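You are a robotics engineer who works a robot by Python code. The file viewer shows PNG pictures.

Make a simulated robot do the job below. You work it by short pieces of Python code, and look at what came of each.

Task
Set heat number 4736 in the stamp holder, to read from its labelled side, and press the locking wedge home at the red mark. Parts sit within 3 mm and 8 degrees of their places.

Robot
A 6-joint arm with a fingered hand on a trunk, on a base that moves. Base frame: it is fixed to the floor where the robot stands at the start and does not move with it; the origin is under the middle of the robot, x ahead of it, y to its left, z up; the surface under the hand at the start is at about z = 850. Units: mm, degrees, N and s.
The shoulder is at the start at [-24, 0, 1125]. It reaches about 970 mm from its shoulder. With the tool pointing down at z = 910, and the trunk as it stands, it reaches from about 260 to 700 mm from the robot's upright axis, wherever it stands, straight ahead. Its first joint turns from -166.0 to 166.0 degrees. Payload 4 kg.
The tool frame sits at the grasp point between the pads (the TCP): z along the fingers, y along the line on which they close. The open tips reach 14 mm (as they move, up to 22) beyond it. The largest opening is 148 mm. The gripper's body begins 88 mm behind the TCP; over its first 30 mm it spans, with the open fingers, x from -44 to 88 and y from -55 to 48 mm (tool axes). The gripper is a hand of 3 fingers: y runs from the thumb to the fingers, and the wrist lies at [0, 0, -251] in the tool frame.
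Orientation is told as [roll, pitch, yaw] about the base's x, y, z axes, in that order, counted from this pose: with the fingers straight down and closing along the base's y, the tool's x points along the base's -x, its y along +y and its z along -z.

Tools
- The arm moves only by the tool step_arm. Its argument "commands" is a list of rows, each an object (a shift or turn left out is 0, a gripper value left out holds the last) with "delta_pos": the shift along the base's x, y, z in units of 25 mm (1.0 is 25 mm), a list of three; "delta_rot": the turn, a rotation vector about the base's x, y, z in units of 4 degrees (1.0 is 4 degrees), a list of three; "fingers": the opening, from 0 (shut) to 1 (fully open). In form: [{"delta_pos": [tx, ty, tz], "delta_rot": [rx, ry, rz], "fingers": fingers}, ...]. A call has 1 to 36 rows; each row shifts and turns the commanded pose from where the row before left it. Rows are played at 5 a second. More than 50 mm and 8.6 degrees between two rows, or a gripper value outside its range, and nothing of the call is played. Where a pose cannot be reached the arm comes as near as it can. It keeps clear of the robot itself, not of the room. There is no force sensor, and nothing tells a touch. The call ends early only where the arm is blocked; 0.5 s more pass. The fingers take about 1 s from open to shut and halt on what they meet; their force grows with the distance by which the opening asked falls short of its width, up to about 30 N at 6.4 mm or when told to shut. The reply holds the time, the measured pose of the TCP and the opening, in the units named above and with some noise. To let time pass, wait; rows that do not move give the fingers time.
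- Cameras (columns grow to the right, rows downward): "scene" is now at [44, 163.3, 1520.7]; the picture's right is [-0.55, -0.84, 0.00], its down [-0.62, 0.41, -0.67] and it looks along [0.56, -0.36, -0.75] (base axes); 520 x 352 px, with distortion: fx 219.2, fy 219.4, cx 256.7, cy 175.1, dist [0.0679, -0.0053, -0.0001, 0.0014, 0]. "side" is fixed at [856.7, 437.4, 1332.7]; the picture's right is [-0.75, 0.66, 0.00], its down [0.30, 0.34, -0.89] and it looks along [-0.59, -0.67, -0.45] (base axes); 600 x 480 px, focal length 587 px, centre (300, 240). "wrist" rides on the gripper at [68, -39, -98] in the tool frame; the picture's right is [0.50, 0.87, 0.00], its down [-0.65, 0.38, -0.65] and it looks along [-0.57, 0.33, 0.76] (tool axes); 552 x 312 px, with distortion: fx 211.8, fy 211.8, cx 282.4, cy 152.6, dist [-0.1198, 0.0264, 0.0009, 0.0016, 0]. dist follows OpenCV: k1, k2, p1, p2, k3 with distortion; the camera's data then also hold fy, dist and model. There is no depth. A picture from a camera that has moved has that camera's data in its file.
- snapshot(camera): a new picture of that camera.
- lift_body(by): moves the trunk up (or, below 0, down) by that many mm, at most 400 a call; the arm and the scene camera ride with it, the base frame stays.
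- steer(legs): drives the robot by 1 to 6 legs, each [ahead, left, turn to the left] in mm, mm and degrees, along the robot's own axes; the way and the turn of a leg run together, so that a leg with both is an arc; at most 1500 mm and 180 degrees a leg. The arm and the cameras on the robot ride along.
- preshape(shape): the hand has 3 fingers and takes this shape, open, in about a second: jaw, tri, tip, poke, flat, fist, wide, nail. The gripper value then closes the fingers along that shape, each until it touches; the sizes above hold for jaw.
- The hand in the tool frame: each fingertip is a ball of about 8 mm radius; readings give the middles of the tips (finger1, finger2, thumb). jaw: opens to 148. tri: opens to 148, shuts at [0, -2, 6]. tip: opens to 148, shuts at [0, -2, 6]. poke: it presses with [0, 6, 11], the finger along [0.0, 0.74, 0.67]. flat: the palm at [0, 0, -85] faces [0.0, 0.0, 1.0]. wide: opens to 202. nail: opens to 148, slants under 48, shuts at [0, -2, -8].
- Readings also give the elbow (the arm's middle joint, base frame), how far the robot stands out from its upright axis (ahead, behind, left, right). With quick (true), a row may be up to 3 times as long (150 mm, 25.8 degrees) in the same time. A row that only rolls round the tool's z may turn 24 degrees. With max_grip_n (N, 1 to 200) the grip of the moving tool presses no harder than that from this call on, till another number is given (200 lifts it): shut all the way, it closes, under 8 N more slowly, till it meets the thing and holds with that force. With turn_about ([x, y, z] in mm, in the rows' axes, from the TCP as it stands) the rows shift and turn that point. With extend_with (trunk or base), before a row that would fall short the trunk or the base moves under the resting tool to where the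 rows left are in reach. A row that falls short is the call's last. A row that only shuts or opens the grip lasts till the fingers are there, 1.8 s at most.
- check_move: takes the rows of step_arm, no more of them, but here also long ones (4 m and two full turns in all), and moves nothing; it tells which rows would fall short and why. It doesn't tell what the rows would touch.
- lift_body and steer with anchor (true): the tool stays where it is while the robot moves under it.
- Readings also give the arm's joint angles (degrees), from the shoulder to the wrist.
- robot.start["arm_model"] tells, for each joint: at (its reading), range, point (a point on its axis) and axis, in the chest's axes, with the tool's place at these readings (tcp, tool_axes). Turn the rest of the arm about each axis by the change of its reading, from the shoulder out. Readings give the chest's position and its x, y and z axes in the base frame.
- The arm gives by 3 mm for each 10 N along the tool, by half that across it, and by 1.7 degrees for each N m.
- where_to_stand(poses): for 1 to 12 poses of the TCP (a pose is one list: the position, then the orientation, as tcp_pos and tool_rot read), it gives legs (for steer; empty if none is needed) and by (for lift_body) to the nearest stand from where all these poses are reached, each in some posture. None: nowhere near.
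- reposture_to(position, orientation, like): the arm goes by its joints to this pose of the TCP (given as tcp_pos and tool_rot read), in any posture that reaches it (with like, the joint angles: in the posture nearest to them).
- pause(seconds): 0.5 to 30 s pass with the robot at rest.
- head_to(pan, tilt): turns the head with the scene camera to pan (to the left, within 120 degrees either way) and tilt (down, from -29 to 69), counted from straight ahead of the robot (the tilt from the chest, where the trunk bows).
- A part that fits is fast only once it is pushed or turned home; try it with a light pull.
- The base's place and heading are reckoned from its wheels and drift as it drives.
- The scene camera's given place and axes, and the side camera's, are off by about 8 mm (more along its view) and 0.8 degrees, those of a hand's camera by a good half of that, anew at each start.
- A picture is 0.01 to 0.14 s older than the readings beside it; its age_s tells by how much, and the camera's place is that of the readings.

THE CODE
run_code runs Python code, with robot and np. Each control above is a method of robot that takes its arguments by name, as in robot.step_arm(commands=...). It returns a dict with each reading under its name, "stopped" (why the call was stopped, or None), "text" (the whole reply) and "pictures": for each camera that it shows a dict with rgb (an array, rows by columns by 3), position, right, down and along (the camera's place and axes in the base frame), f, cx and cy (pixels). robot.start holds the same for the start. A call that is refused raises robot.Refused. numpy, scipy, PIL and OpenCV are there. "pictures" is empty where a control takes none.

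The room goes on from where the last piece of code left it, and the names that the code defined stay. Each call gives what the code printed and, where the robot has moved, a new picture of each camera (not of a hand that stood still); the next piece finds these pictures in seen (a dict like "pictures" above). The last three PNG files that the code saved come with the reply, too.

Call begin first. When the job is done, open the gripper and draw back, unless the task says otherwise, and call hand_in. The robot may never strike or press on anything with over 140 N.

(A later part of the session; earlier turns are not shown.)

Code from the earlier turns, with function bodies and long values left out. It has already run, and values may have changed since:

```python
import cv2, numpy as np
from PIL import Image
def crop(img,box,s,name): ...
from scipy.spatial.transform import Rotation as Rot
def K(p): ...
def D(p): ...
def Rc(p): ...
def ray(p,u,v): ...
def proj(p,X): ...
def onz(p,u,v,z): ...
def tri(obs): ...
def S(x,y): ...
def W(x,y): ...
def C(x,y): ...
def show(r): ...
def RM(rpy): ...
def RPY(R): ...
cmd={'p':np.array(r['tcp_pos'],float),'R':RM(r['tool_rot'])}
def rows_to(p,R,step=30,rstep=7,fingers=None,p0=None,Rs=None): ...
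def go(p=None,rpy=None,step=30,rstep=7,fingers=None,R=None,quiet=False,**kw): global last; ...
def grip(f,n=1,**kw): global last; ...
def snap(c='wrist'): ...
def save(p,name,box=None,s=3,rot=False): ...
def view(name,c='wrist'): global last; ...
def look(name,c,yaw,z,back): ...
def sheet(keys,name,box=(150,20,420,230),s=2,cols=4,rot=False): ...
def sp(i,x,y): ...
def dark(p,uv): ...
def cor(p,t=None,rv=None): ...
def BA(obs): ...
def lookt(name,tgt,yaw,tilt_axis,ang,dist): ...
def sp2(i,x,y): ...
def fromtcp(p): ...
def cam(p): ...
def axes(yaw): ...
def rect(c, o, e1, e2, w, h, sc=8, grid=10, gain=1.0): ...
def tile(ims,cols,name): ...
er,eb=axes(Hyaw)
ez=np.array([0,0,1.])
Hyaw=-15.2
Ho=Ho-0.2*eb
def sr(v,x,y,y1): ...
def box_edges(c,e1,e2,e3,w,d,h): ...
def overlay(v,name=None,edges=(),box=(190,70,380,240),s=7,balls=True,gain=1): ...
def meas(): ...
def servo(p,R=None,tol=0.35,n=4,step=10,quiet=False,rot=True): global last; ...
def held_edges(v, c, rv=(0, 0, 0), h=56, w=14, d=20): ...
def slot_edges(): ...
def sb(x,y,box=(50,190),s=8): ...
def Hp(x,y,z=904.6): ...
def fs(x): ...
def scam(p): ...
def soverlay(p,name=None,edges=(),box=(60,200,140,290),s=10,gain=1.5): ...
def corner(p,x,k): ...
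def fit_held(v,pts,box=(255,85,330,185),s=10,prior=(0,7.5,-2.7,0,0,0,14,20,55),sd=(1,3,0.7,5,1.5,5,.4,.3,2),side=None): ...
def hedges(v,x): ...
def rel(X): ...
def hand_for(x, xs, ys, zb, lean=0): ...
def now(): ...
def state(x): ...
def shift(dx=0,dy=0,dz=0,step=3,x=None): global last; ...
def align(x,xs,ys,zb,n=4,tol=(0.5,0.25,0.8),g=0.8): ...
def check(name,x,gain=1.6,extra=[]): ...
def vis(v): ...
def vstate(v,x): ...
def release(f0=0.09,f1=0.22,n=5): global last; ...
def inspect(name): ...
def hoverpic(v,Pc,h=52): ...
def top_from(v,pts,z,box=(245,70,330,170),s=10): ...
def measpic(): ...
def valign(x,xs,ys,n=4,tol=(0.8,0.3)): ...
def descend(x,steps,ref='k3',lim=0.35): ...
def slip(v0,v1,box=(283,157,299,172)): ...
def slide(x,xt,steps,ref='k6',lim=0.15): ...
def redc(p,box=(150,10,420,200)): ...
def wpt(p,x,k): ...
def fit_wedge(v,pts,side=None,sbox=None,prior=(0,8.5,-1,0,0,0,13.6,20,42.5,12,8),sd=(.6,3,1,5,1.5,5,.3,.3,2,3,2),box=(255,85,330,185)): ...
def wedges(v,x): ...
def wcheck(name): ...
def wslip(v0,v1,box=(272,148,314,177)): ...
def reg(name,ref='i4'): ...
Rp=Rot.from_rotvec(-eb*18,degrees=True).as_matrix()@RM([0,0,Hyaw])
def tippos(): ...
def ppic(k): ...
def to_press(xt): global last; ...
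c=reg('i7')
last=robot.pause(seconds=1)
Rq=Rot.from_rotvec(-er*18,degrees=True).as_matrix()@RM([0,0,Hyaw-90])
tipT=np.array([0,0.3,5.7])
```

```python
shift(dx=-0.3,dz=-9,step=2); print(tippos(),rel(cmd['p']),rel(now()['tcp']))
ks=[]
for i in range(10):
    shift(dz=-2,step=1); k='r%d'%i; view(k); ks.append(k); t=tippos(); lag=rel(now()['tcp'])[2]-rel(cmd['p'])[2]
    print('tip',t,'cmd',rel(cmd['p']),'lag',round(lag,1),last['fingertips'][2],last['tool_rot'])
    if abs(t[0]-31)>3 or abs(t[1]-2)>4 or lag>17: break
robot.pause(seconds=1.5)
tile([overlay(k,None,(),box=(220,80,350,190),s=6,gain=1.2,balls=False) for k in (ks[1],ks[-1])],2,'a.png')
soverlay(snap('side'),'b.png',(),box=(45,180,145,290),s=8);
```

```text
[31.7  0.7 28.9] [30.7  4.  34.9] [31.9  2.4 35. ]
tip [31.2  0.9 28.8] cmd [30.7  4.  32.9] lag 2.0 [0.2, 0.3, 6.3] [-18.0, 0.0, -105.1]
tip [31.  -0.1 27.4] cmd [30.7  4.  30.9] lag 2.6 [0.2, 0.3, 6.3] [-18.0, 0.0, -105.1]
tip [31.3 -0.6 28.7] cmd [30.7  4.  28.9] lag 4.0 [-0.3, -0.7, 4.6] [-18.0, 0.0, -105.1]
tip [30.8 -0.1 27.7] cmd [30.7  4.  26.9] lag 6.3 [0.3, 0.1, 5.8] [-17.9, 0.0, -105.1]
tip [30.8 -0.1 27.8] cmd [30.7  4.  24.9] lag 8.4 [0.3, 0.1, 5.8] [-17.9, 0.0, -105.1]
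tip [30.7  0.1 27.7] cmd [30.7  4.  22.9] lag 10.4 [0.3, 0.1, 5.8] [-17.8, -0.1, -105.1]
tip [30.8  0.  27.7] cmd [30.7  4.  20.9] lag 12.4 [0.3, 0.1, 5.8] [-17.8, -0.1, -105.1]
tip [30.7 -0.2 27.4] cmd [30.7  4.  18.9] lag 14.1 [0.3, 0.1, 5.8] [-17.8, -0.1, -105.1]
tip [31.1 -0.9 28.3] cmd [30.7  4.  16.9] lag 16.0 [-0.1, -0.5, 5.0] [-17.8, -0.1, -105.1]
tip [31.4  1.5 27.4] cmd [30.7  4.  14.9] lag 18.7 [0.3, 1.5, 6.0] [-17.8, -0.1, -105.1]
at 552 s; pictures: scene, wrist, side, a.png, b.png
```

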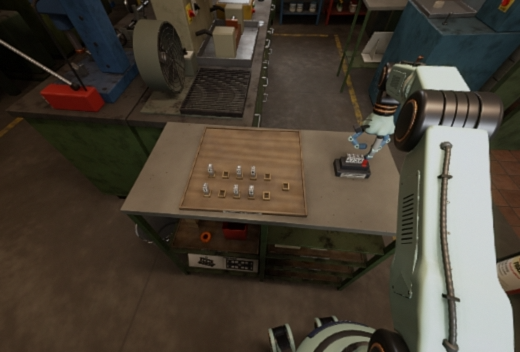

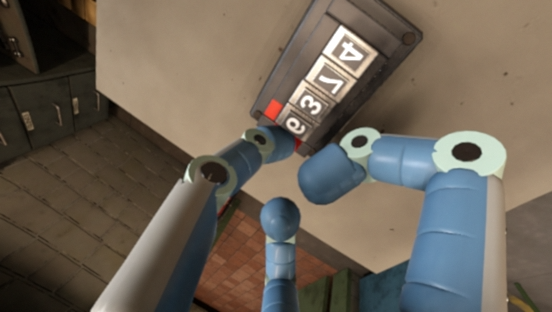

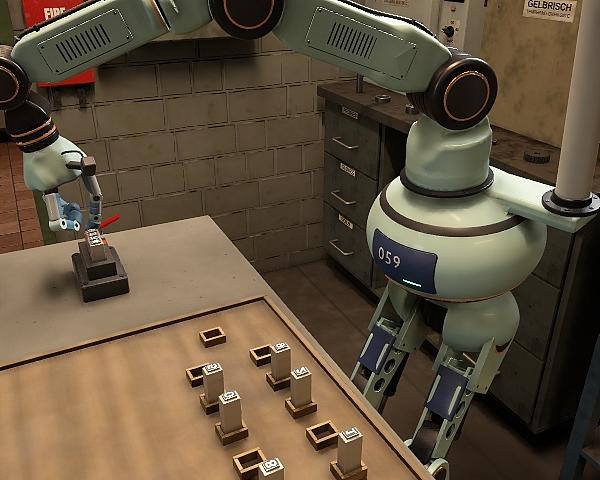

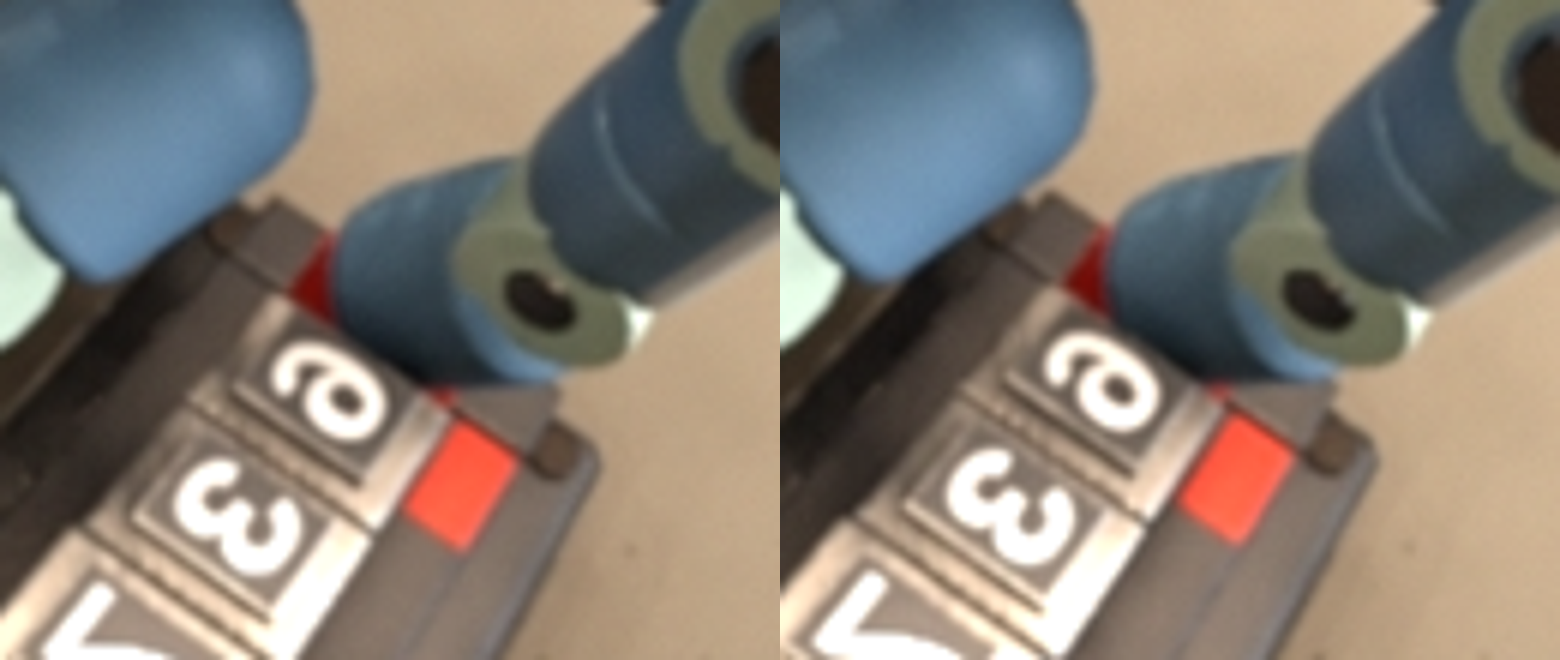

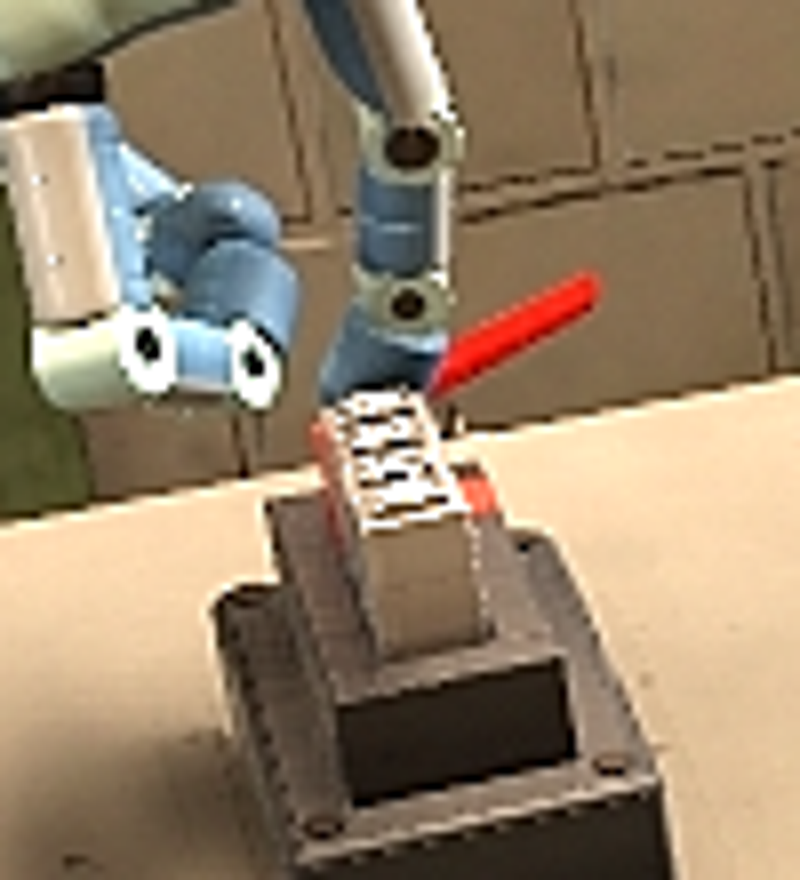

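```python
shift(dz=22,step=2); go(cmd['p']+ez*45+er*3,step=8)
go(Ho+er*36+ez*90,[0,0,Hyaw])
last=robot.preshape(shape='tip'); grip(0.21)
go(Ho+er*35.3+eb*0.8+ez*45,step=8)
go(Ho+er*35.3+eb*0.8+ez*19,step=3)
grip(0,max_grip_n=2); view('w1'); ks=['w1']
for i in range(3):
    shift(dz=1.0,step=1); k='w%d'%(i+2); view(k); ks.append(k); print(rel(cmd['p']),rel(now()['tcp']),last['fingertips'])
tile([overlay(k,None,(),box=(240,90,350,195),s=7,balls=False,gain=1.3) for k in ks],2,'a.png')
```

```text
cmd [ 549.3 -428.1  986.5] [ -18.     0.  -105.2] meas [547.8, -427.3, 987.0] [-18.1, -0.1, -105.2] grip 0.2
cmd [ 544.8 -429.2  994.6] [  0.    0.  -15.2] meas [543.2, -429.3, 996.0] [0.2, -0.1, -15.1] grip 0.2
grip 0.21 30.2 [[20.2, 10.8, 5.4], [-18.9, 11.3, 6.2], [-0.5, -24.2, 5.7]] [543.3, -429.3, 996.0] [0.0, -0.2, -15.2]
cmd [ 545.8 -428.8  949.6] [  0.    0.  -15.2] meas [544.5, -427.9, 951.0] [0.0, -0.2, -15.2] grip 31.1
cmd [ 545.8 -428.8  923.6] [  0.    0.  -15.2] meas [545.5, -428.8, 923.5] [0.0, -0.2, -15.2] grip 31.1
grip 0 9.2 [[15.4, 9.7, 5.9], [-17.9, 8.8, 6.3], [0.3, -6.8, 5.4]] [545.3, -429.1, 924.1] [0.0, -0.2, -15.2]
[35.3  0.8 20. ] [35.7  0.5 20. ] [[16.6, 9.6, 6.4], [-17.9, 8.8, 6.3], [0.3, -6.8, 5.4]]
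[35.3  0.8 21. ] [36.1  0.5 21.5] [[16.6, 9.6, 6.4], [-16.2, 9.5, 7.1], [0.3, -6.8, 5.4]]
[35.3  0.8 22. ] [36.4 -0.9 22.7] [[16.6, 9.6, 6.4], [-15.8, 8.1, 5.6], [0.3, -6.8, 5.4]]
at 574 s; pictures: scene, wrist, side, a.png
```

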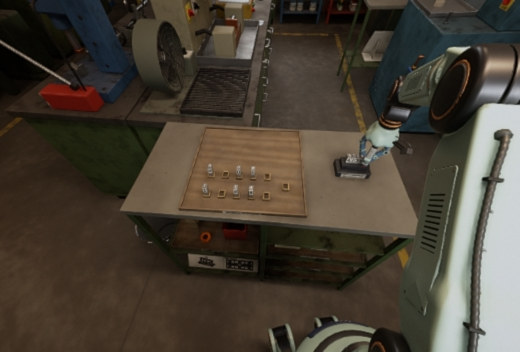

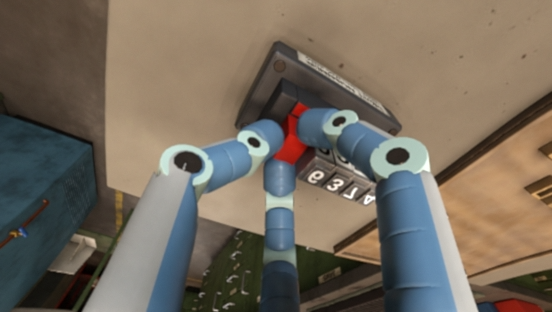

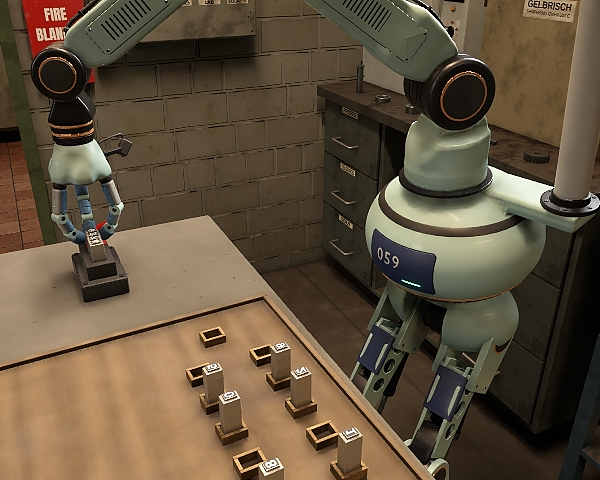

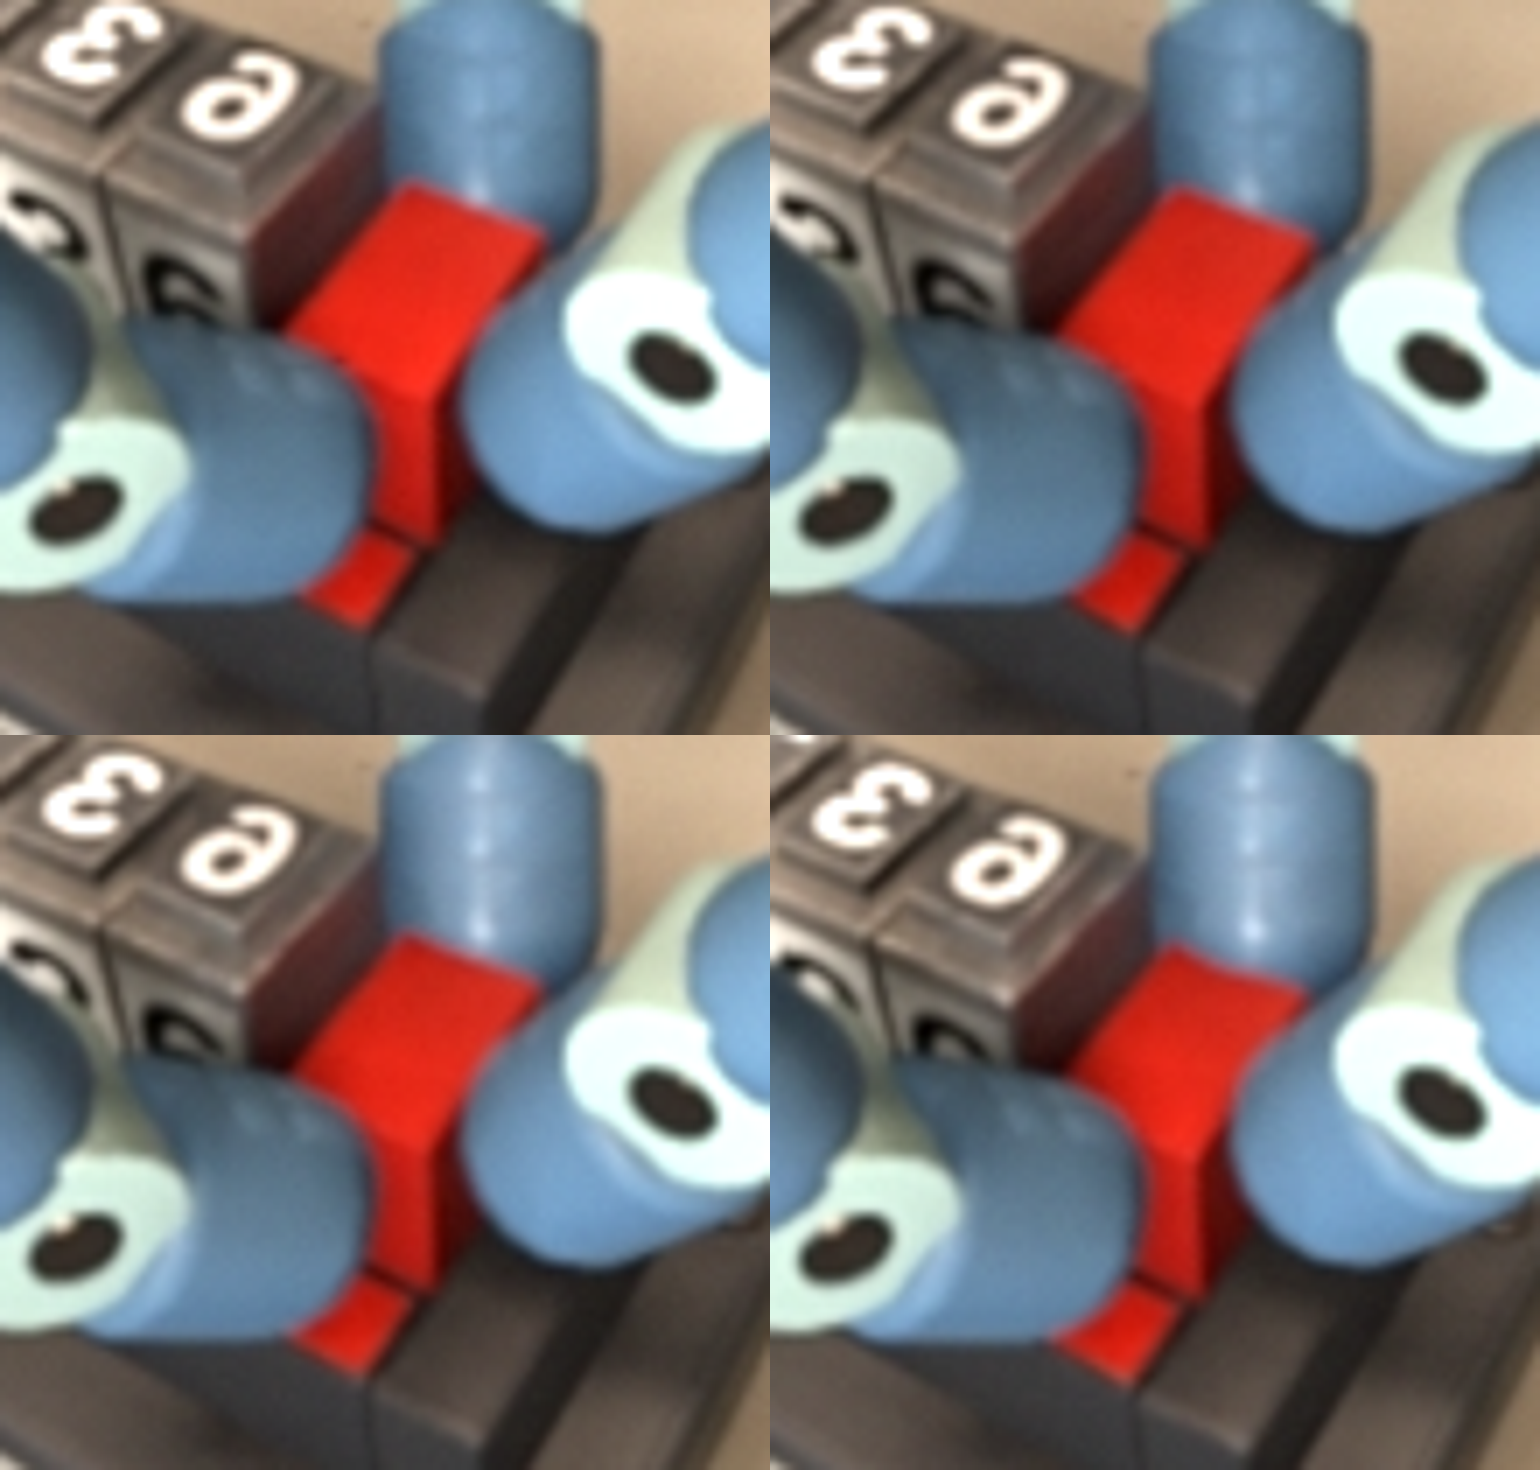

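```python
release(); shift(dz=-3.3,step=1.5)
grip(0,max_grip_n=3); view('w1'); ks=['w1']
for i in range(3):
    shift(dz=1.4,step=1); k='w%d'%(i+2); view(k); ks.append(k); print(rel(cmd['p']),rel(now()['tcp']),last['fingertips'])
tile([overlay(k,None,(),box=(240,90,350,195),s=7,balls=False,gain=1.3) for k in ks],2,'a.png')
```

```text
released 32.1 [[20.9, 11.5, 5.9], [-20.7, 11.6, 5.9], [-0.6, -24.1, 6.3]]
grip 0 8.4 [[15.3, 8.6, 5.3], [-16.4, 8.7, 6.2], [-0.1, -6.7, 5.9]] [545.3, -428.8, 923.9] [0.0, -0.2, -15.2]
[35.3  0.8 20.1] [36.6 -1.7 20.7] [[15.3, 8.6, 5.3], [-16.1, 6.8, 7.2], [-0.1, -6.7, 5.9]]
[35.3  0.8 21.5] [35.9 -0.4 20.5] [[15.3, 8.6, 5.3], [-16.2, 7.9, 5.6], [-0.1, -6.7, 5.9]]
[35.3  0.8 22.9] [36.2 -0.1 23. ] [[15.3, 8.6, 5.3], [-16.2, 7.9, 5.6], [-0.1, -6.7, 5.9]]
at 585 s; pictures: scene, wrist, side, a.png
```

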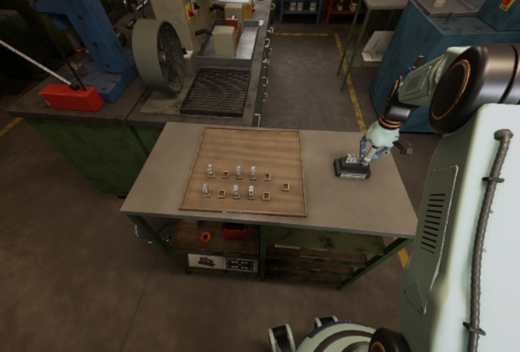

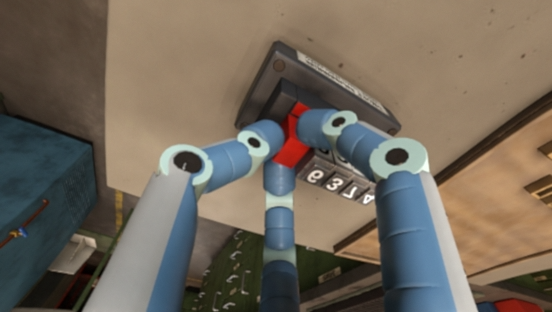

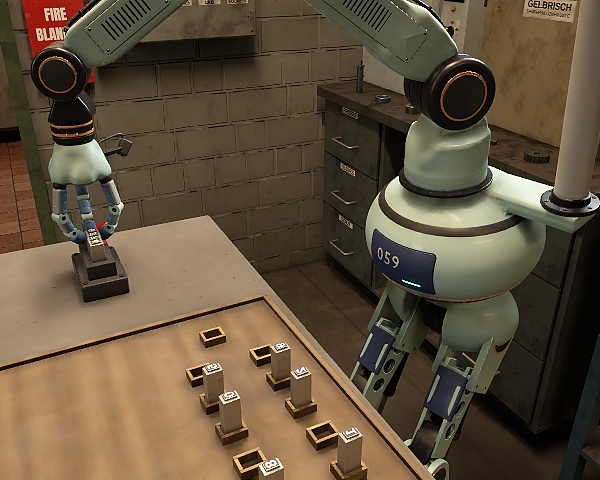

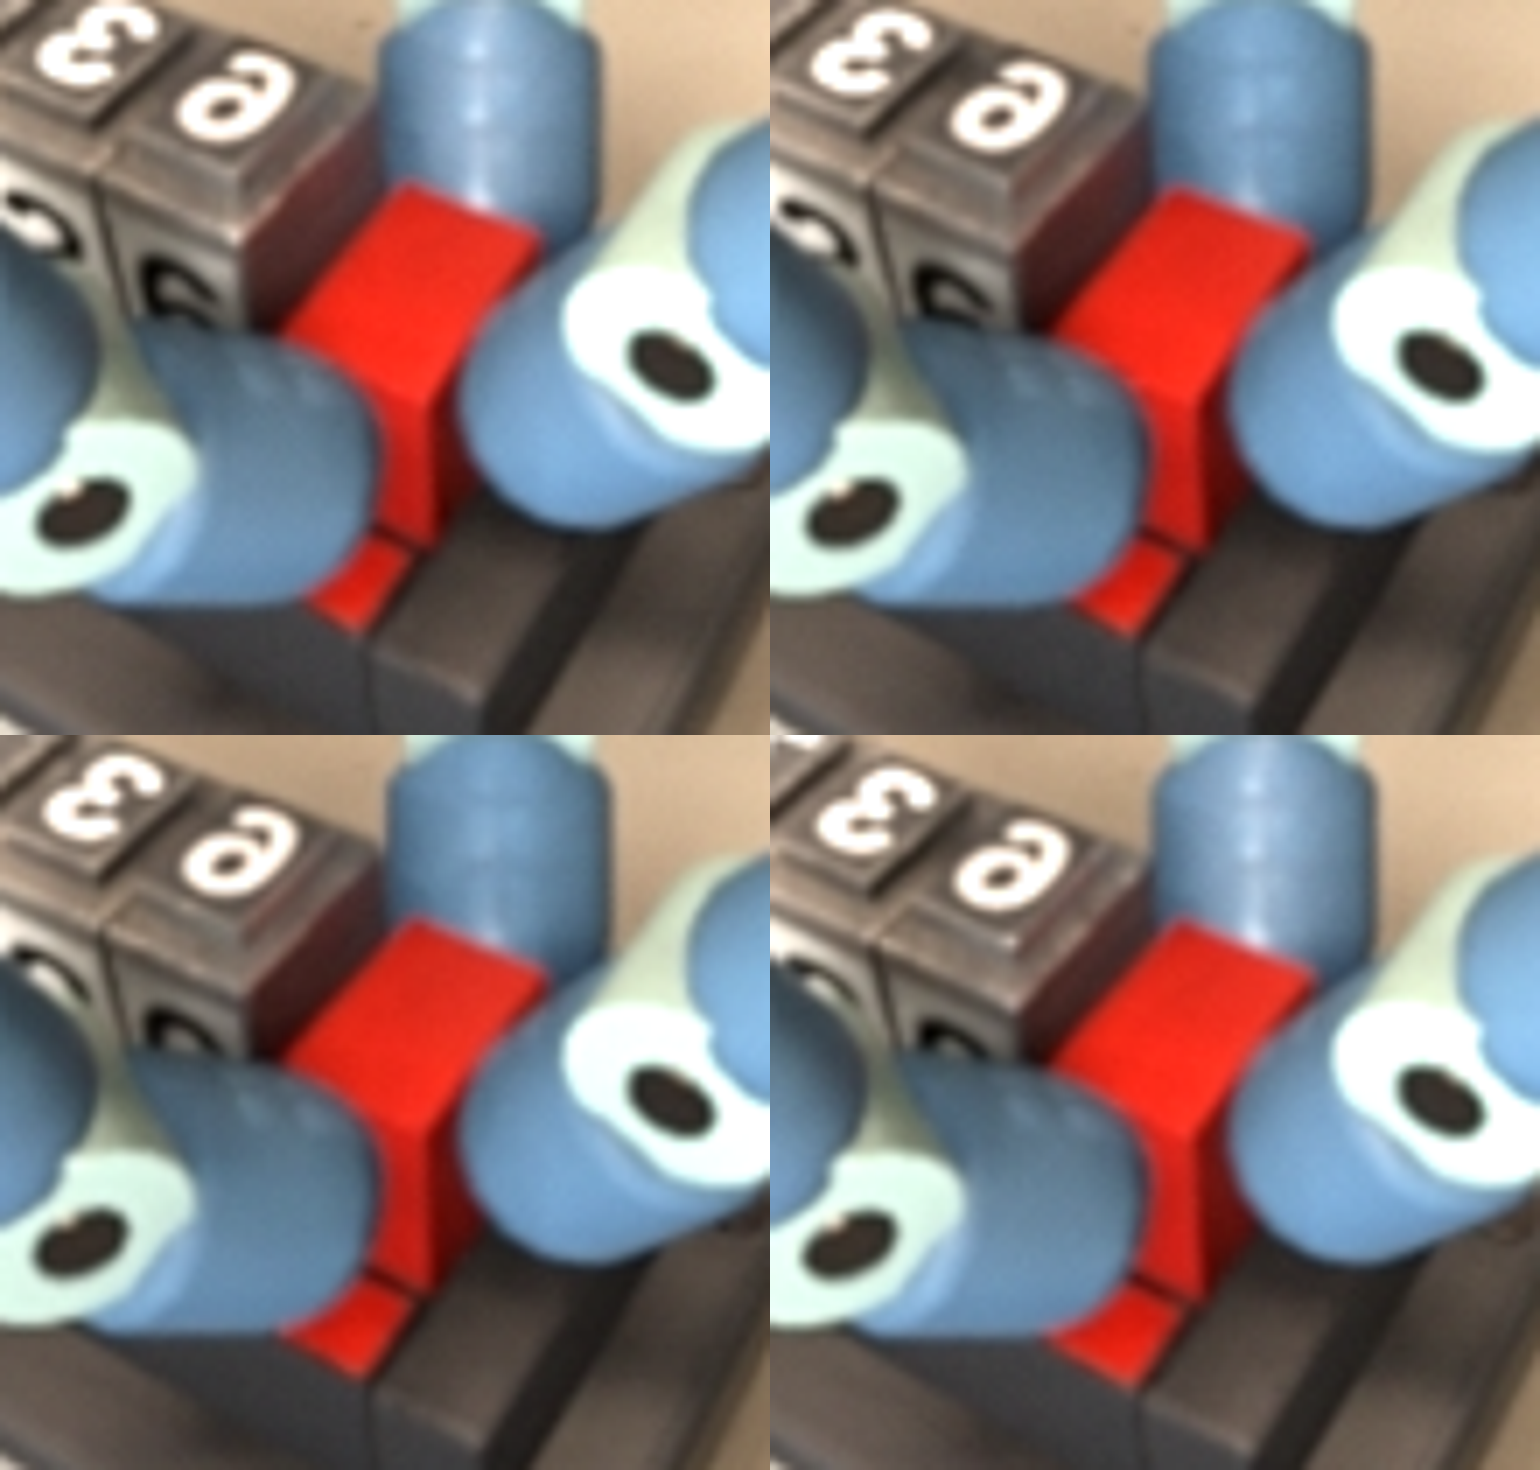

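```python
shift(dz=-4.6,step=1)
release(); go(cmd['p']+ez*45,step=5); grip(0.6,max_grip_n=7)
go(Ho-eb*15+ez*62,[0,0,Hyaw-30]); view('i8'); c=reg('i8')
tile([rect(c,Hp(0,-9.8,915),er,ez,100,50,sc=12,gain=1.1),rect(c,Hp(0,0,923),er,eb,100,50,sc=12,gain=1.1)],1,'c.png')
go(Ho+er*31+ez*90,[0,0,Hyaw-90]); robot.preshape(shape='poke'); last=robot.pause(seconds=1)
go(Hp(31,3,975)-Rq@tipT,R=Rq); go(Hp(31,3,943)-Rq@tipT,R=Rq,step=5)
view('p1'); print(tippos(),last['fingertips'])
Image.fromarray(overlay('p1',None,box_edges(Hp(29.2,0,923.1),er,eb,ez,13.6,20,18)[:4],box=(210,70,350,190),s=7,gain=1.2)).save('a.png')
```

```text
released 33.0 [[21.7, 12.2, 5.4], [-21.9, 11.5, 6.7], [0.7, -22.9, 6.3]]
cmd [ 545.8 -428.8  967.9] [  0.    0.  -15.2] meas [545.1, -428.3, 968.8] [0.0, -0.2, -15.2] grip 33.0
grip 0.6 89.0 [[45.0, 26.4, 6.8], [-45.1, 25.3, 6.4], [0.3, -53.4, 5.5]] [545.2, -428.3, 968.3] [0.0, -0.2, -15.2]
cmd [ 539.8 -390.6  966.6] [  0.    0.  -45.2] meas [537.7, -391.2, 968.3] [-0.1, -0.4, -45.4] grip 89.0
reg 0.9585825892653743 [ 0.7 -0.1  0. ]
cmd [ 546.1 -424.4  994.6] [   0.     0.  -105.2] meas [544.8, -424.5, 995.7] [0.0, -0.3, -105.6] grip 89.0
cmd [ 550.5 -425.6  980.5] [ -18.     0.  -105.2] meas [548.7, -425.5, 982.1] [-18.1, -0.4, -105.3] grip 0.0
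cmd [ 550.5 -425.6  948.5] [ -18.     0.  -105.2] meas [548.4, -427.8, 949.5] [-18.0, -0.5, -105.3] grip 0.0
[33.6  1.1 39.3] [[15.9, 10.1, -33.2], [-16.6, 10.7, -33.1], [0.1, -0.1, 6.1]]
at 603 s; pictures: scene, wrist, side, c.png, a.png
```

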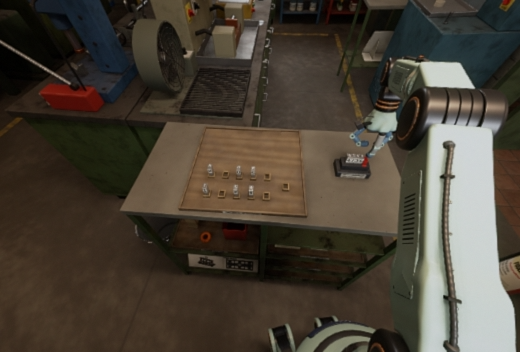

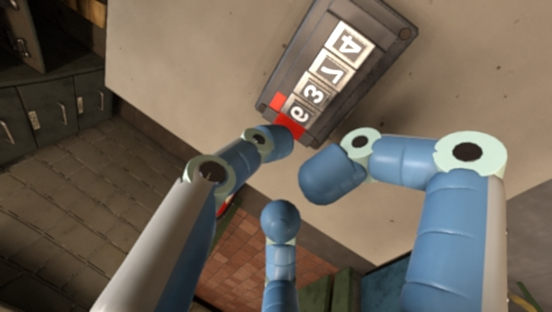

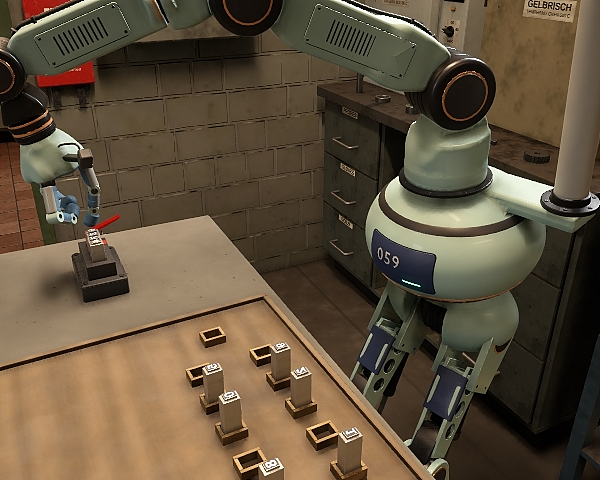

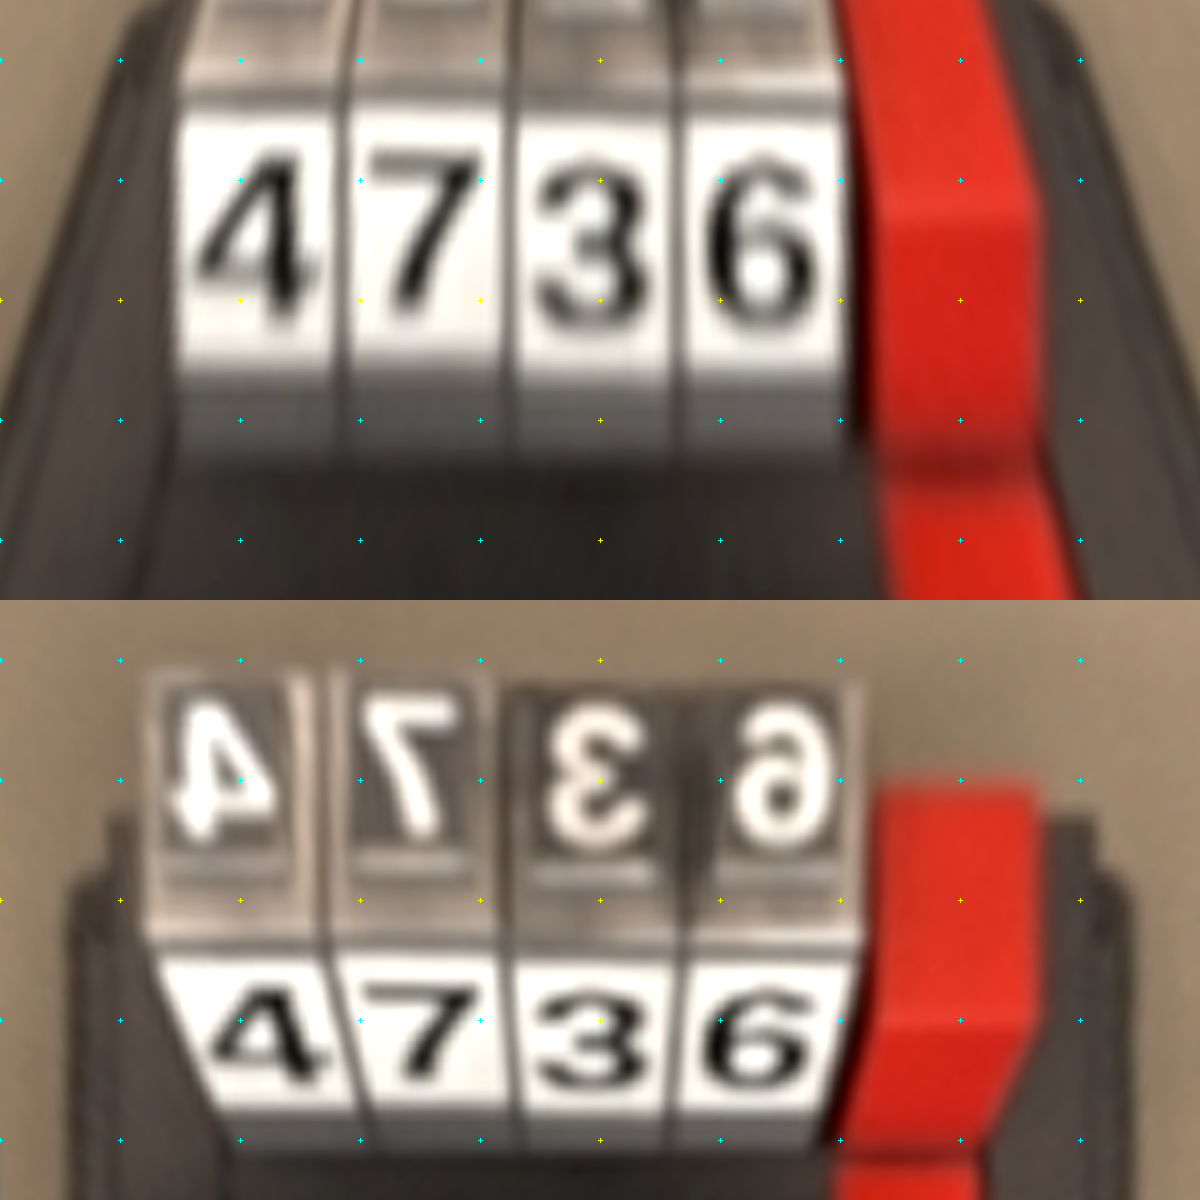

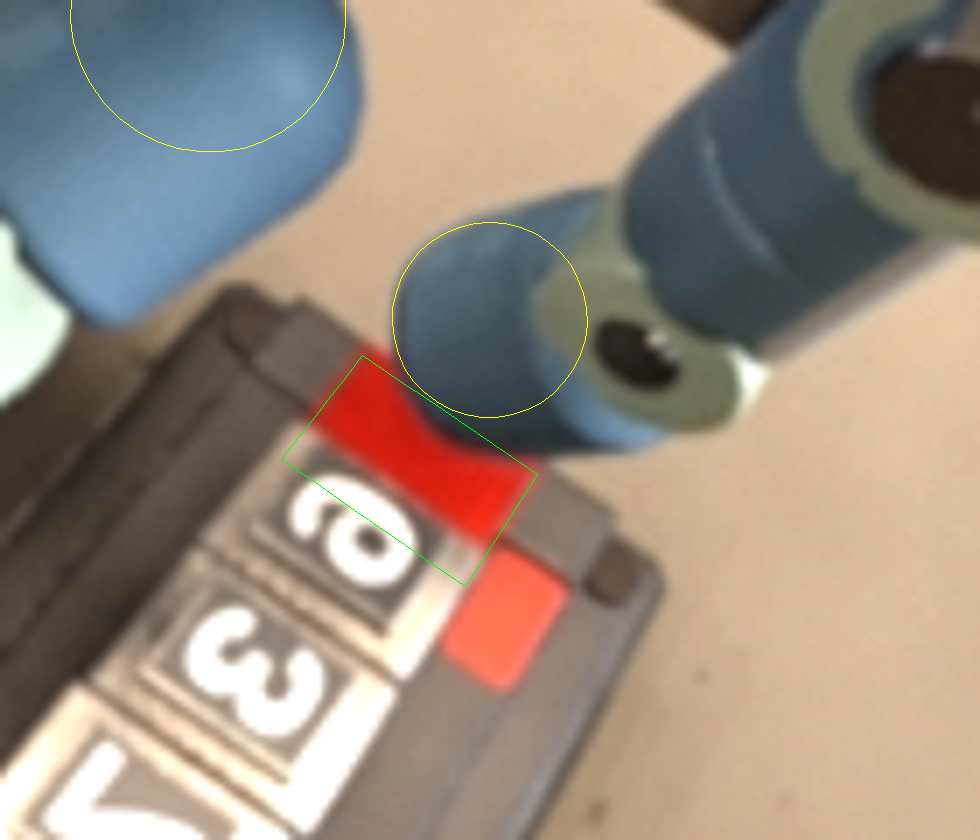

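```python
print(tippos(), rel(cmd['p']), Ho, er, eb, Hyaw)
```

```text
[33.6  1.1 39.3] [31.   4.5 43.9] [ 554.3 -394.5  904.6] [-0.3 -1.   0. ] [ 1.  -0.3  0. ] -15.2
at 603 s; pictures: none, as the robot has not moved
```

```python
shift(dx=-1.2,dz=-9,step=2); print(tippos(), rel(cmd['p']))
for k in range(10):
    shift(dz=-2,step=1); t=tippos(); lag=rel(now()['tcp'])[2]-rel(cmd['p'])[2]
    print(k,t,round(lag,1))
    if abs(t[0]-31)>3 or abs(t[1]-2)>4 or lag>17: break
last=robot.pause(seconds=1.5); print(tippos())
ps=robot.snapshot(camera='side')['pictures']['side']
shift(dz=22,step=2); print(tippos())
go(cmd['p']+ez*45+er*3,step=8); go(Ho+er*36+ez*90,[0,0,Hyaw])
```

```text
[32.1  2.3 29.8] [29.8  4.5 34.9]
0 [31.3  0.9 27.6] 0.5
1 [30.7  1.8 26.9] 1.8
2 [30.6  1.5 26.7] 3.6
3 [31.3  2.6 27.2] 6.0
4 [30.9  2.  26.9] 7.7
5 [30.9  2.1 26.8] 9.6
6 [31.3  2.4 26.9] 12.2
7 [30.3  1.7 26.8] 13.6
8 [30.2  1.6 26.8] 15.6
9 [31.8  1.5 27.8] 18.4
[30.4  2.6 27.8]
[31.   1.3 31.6]
cmd [ 550.  -427.3  986.5] [ -18.     0.  -105.2] meas [549.7, -428.3, 988.4] [-17.9, -0.5, -105.4] grip 0.0
cmd [ 544.8 -429.2  994.6] [  0.    0.  -15.2] meas [543.8, -430.2, 994.5] [-0.1, -0.2, -15.6] grip 0.0
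at 625 s; pictures: scene, wrist, side
```

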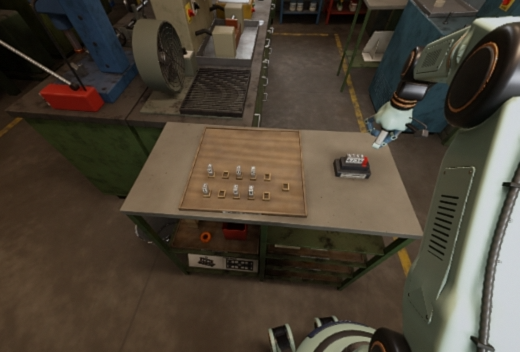

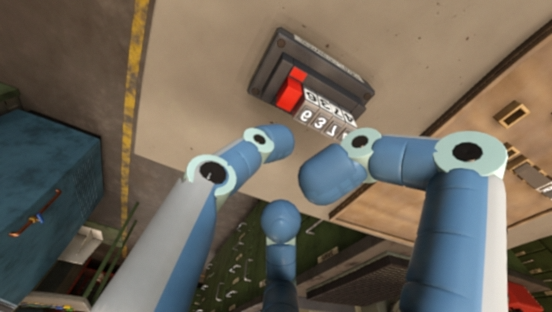

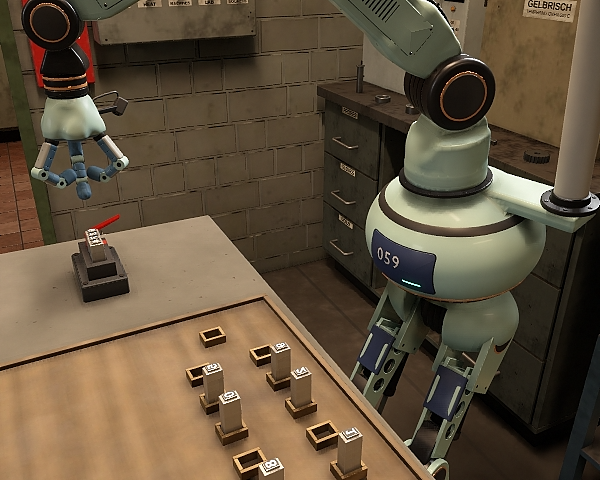

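```python
s=seen['side']['rgb']
Image.fromarray(s[190:320,50:180]).resize((910,910),Image.BICUBIC).save('s.png')
robot.preshape(shape='tip'); grip(0.6)
go(Ho-eb*15+ez*62,[0,0,Hyaw-30]); view('i9'); c=reg('i9'); tile([rect(c,Hp(0,-9.8,915),er,ez,100,50,sc=12,gain=1.1),rect(c,Hp(0,0,923),er,eb,100,50,sc=12,gain=1.1)],1,'c.png')
```

```text
grip 0.6 88.6 [[45.1, 26.0, 6.0], [-44.4, 26.3, 6.3], [-0.3, -52.3, 5.9]] [544.0, -430.0, 994.3] [-0.1, -0.1, -15.7]
cmd [ 539.8 -390.6  966.6] [  0.    0.  -45.2] meas [538.3, -390.7, 967.7] [0.2, -0.2, -45.7] grip 88.7
reg 0.9665899402595489 [ 0.5 -0.5  0. ]
at 630 s; pictures: scene, wrist, side, s.png, c.png
```

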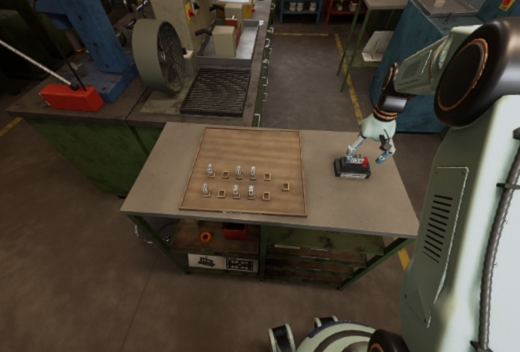

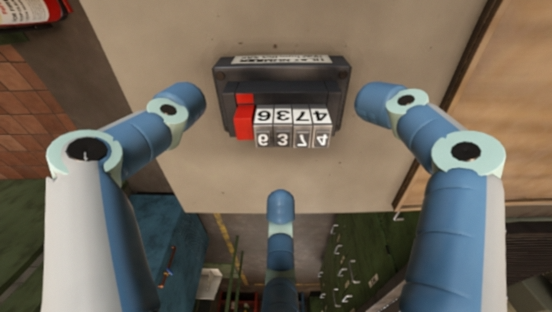

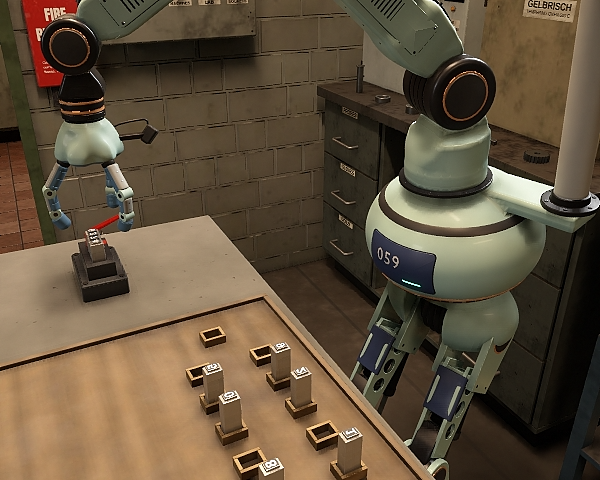

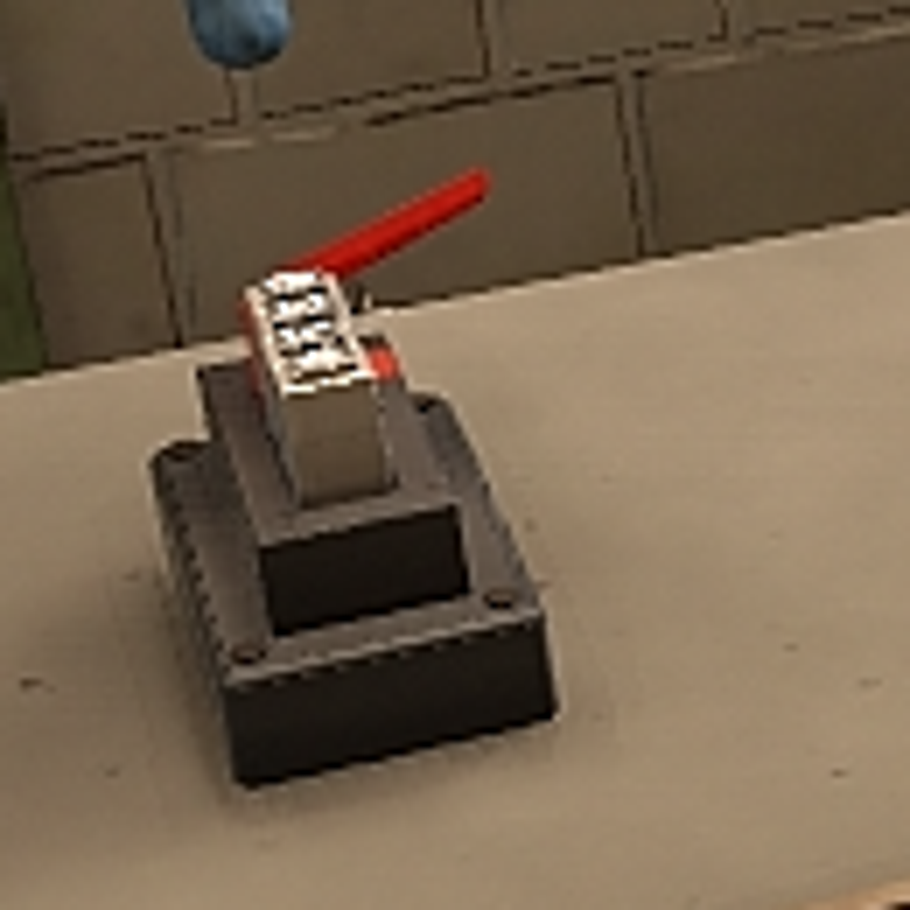

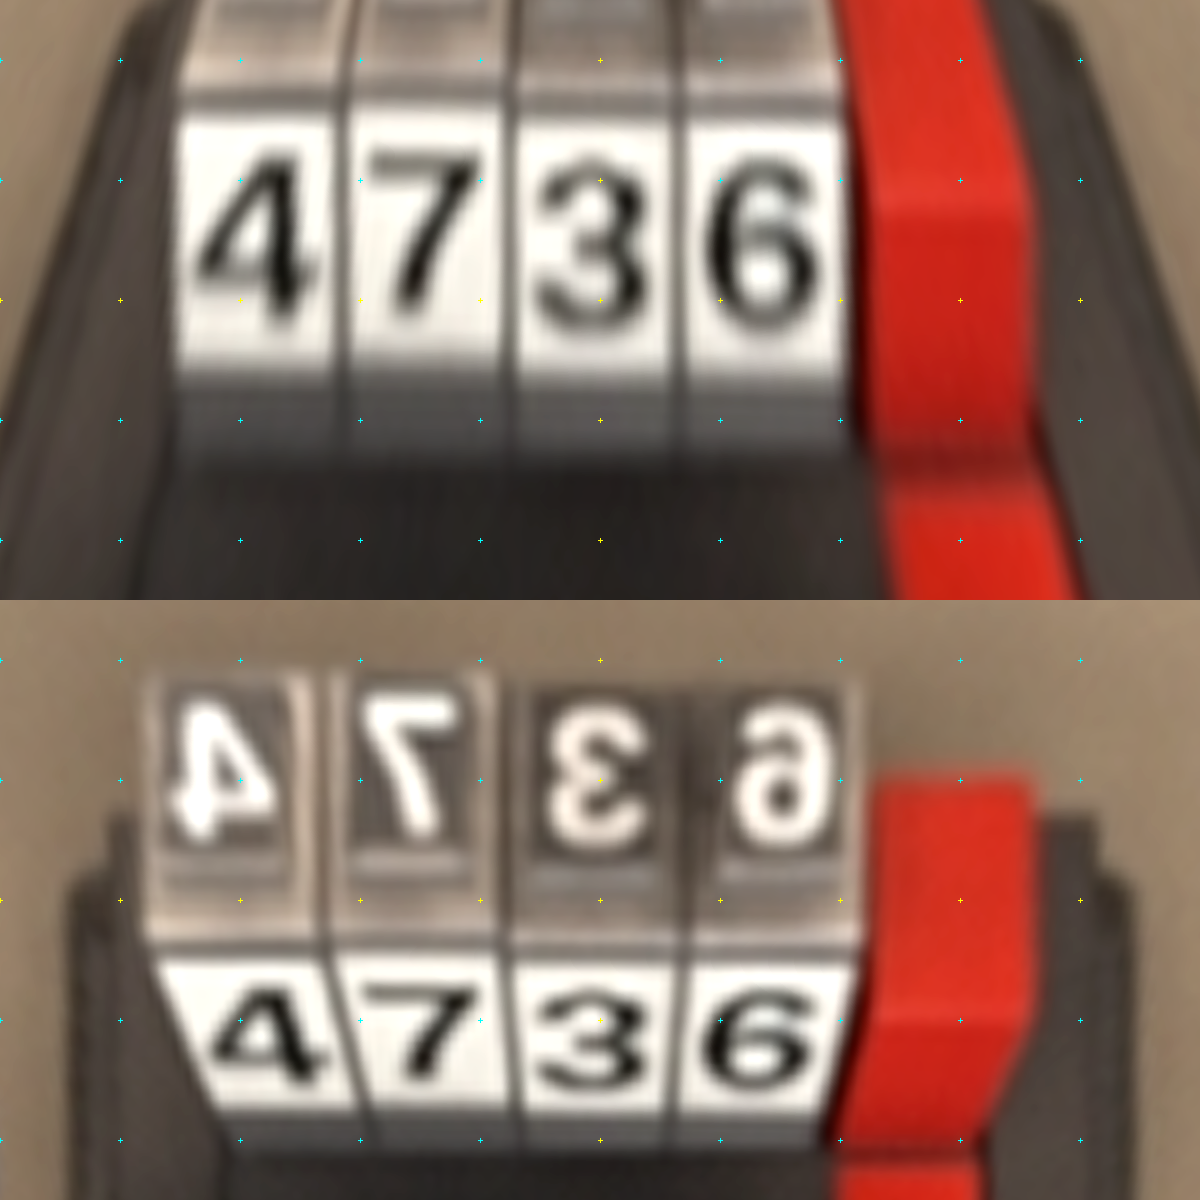

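```python
go(cmd['p']+ez*70,step=12); robot.preshape(shape='jaw'); grip(1)
go([450,-350,1080],[0,0,Hyaw-30],step=20); last=robot.pause(seconds=2)
a=robot.start['pictures']['side']['rgb']; b=robot.snapshot(camera='side')['pictures']['side']['rgb']
Image.fromarray(np.vstack([a[180:480,0:420],b[180:480,0:420]])).resize((840,1200),Image.BICUBIC).save('cmp.png')
print(last['text'])
```

```text
cmd [ 539.8 -390.6 1036.6] [  0.    0.  -45.2] meas [538.9, -392.4, 1037.1] [0.1, -0.2, -45.5] grip 88.7
grip 1 147.9 [[71.5, 41.5, 6.1], [-70.7, 40.5, 6.3], [0.3, -81.7, 6.1]] [538.7, -392.3, 1037.2] [0.1, -0.1, -45.5]
cmd [ 450. -350. 1080.] [  0.    0.  -45.2] meas [449.2, -349.6, 1080.8] [0.2, -0.2, -45.4] grip 147.9
clock: 636.3
tcp_pos: [449.5, -349.8, 1080.7]
tool_rot: [0.1, 0.0, -45.5]
grip_width: 147.9
shape: jaw
fingertips: [[71.5, 41.5, 6.1], [-70.7, 40.5, 6.3], [0.3, -81.7, 6.1]]
joint angles: [26.0, 12.7, 0.0, 99.4, 3.9, 61.1, -72.2]
elbow: [162.3, -201.2, 1465.4]
trunk travel left (down, up): [-275.0, 42.0]
robot x, y, heading: [35.0, -151.4, 0.1]
stands out: [505.0, 278.0, 346.0, 269.0]
chest position: [-20.7, -151.0, 1129.8]
chest axes: [[0.9912, -0.0003, -0.1322], [0.0003, 1.0, 0.0], [0.1322, 0.0, 0.9912]]
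head pan, tilt: [-10.0, 52.0]
at 636 s; pictures: scene, wrist, side, cmp.png
```

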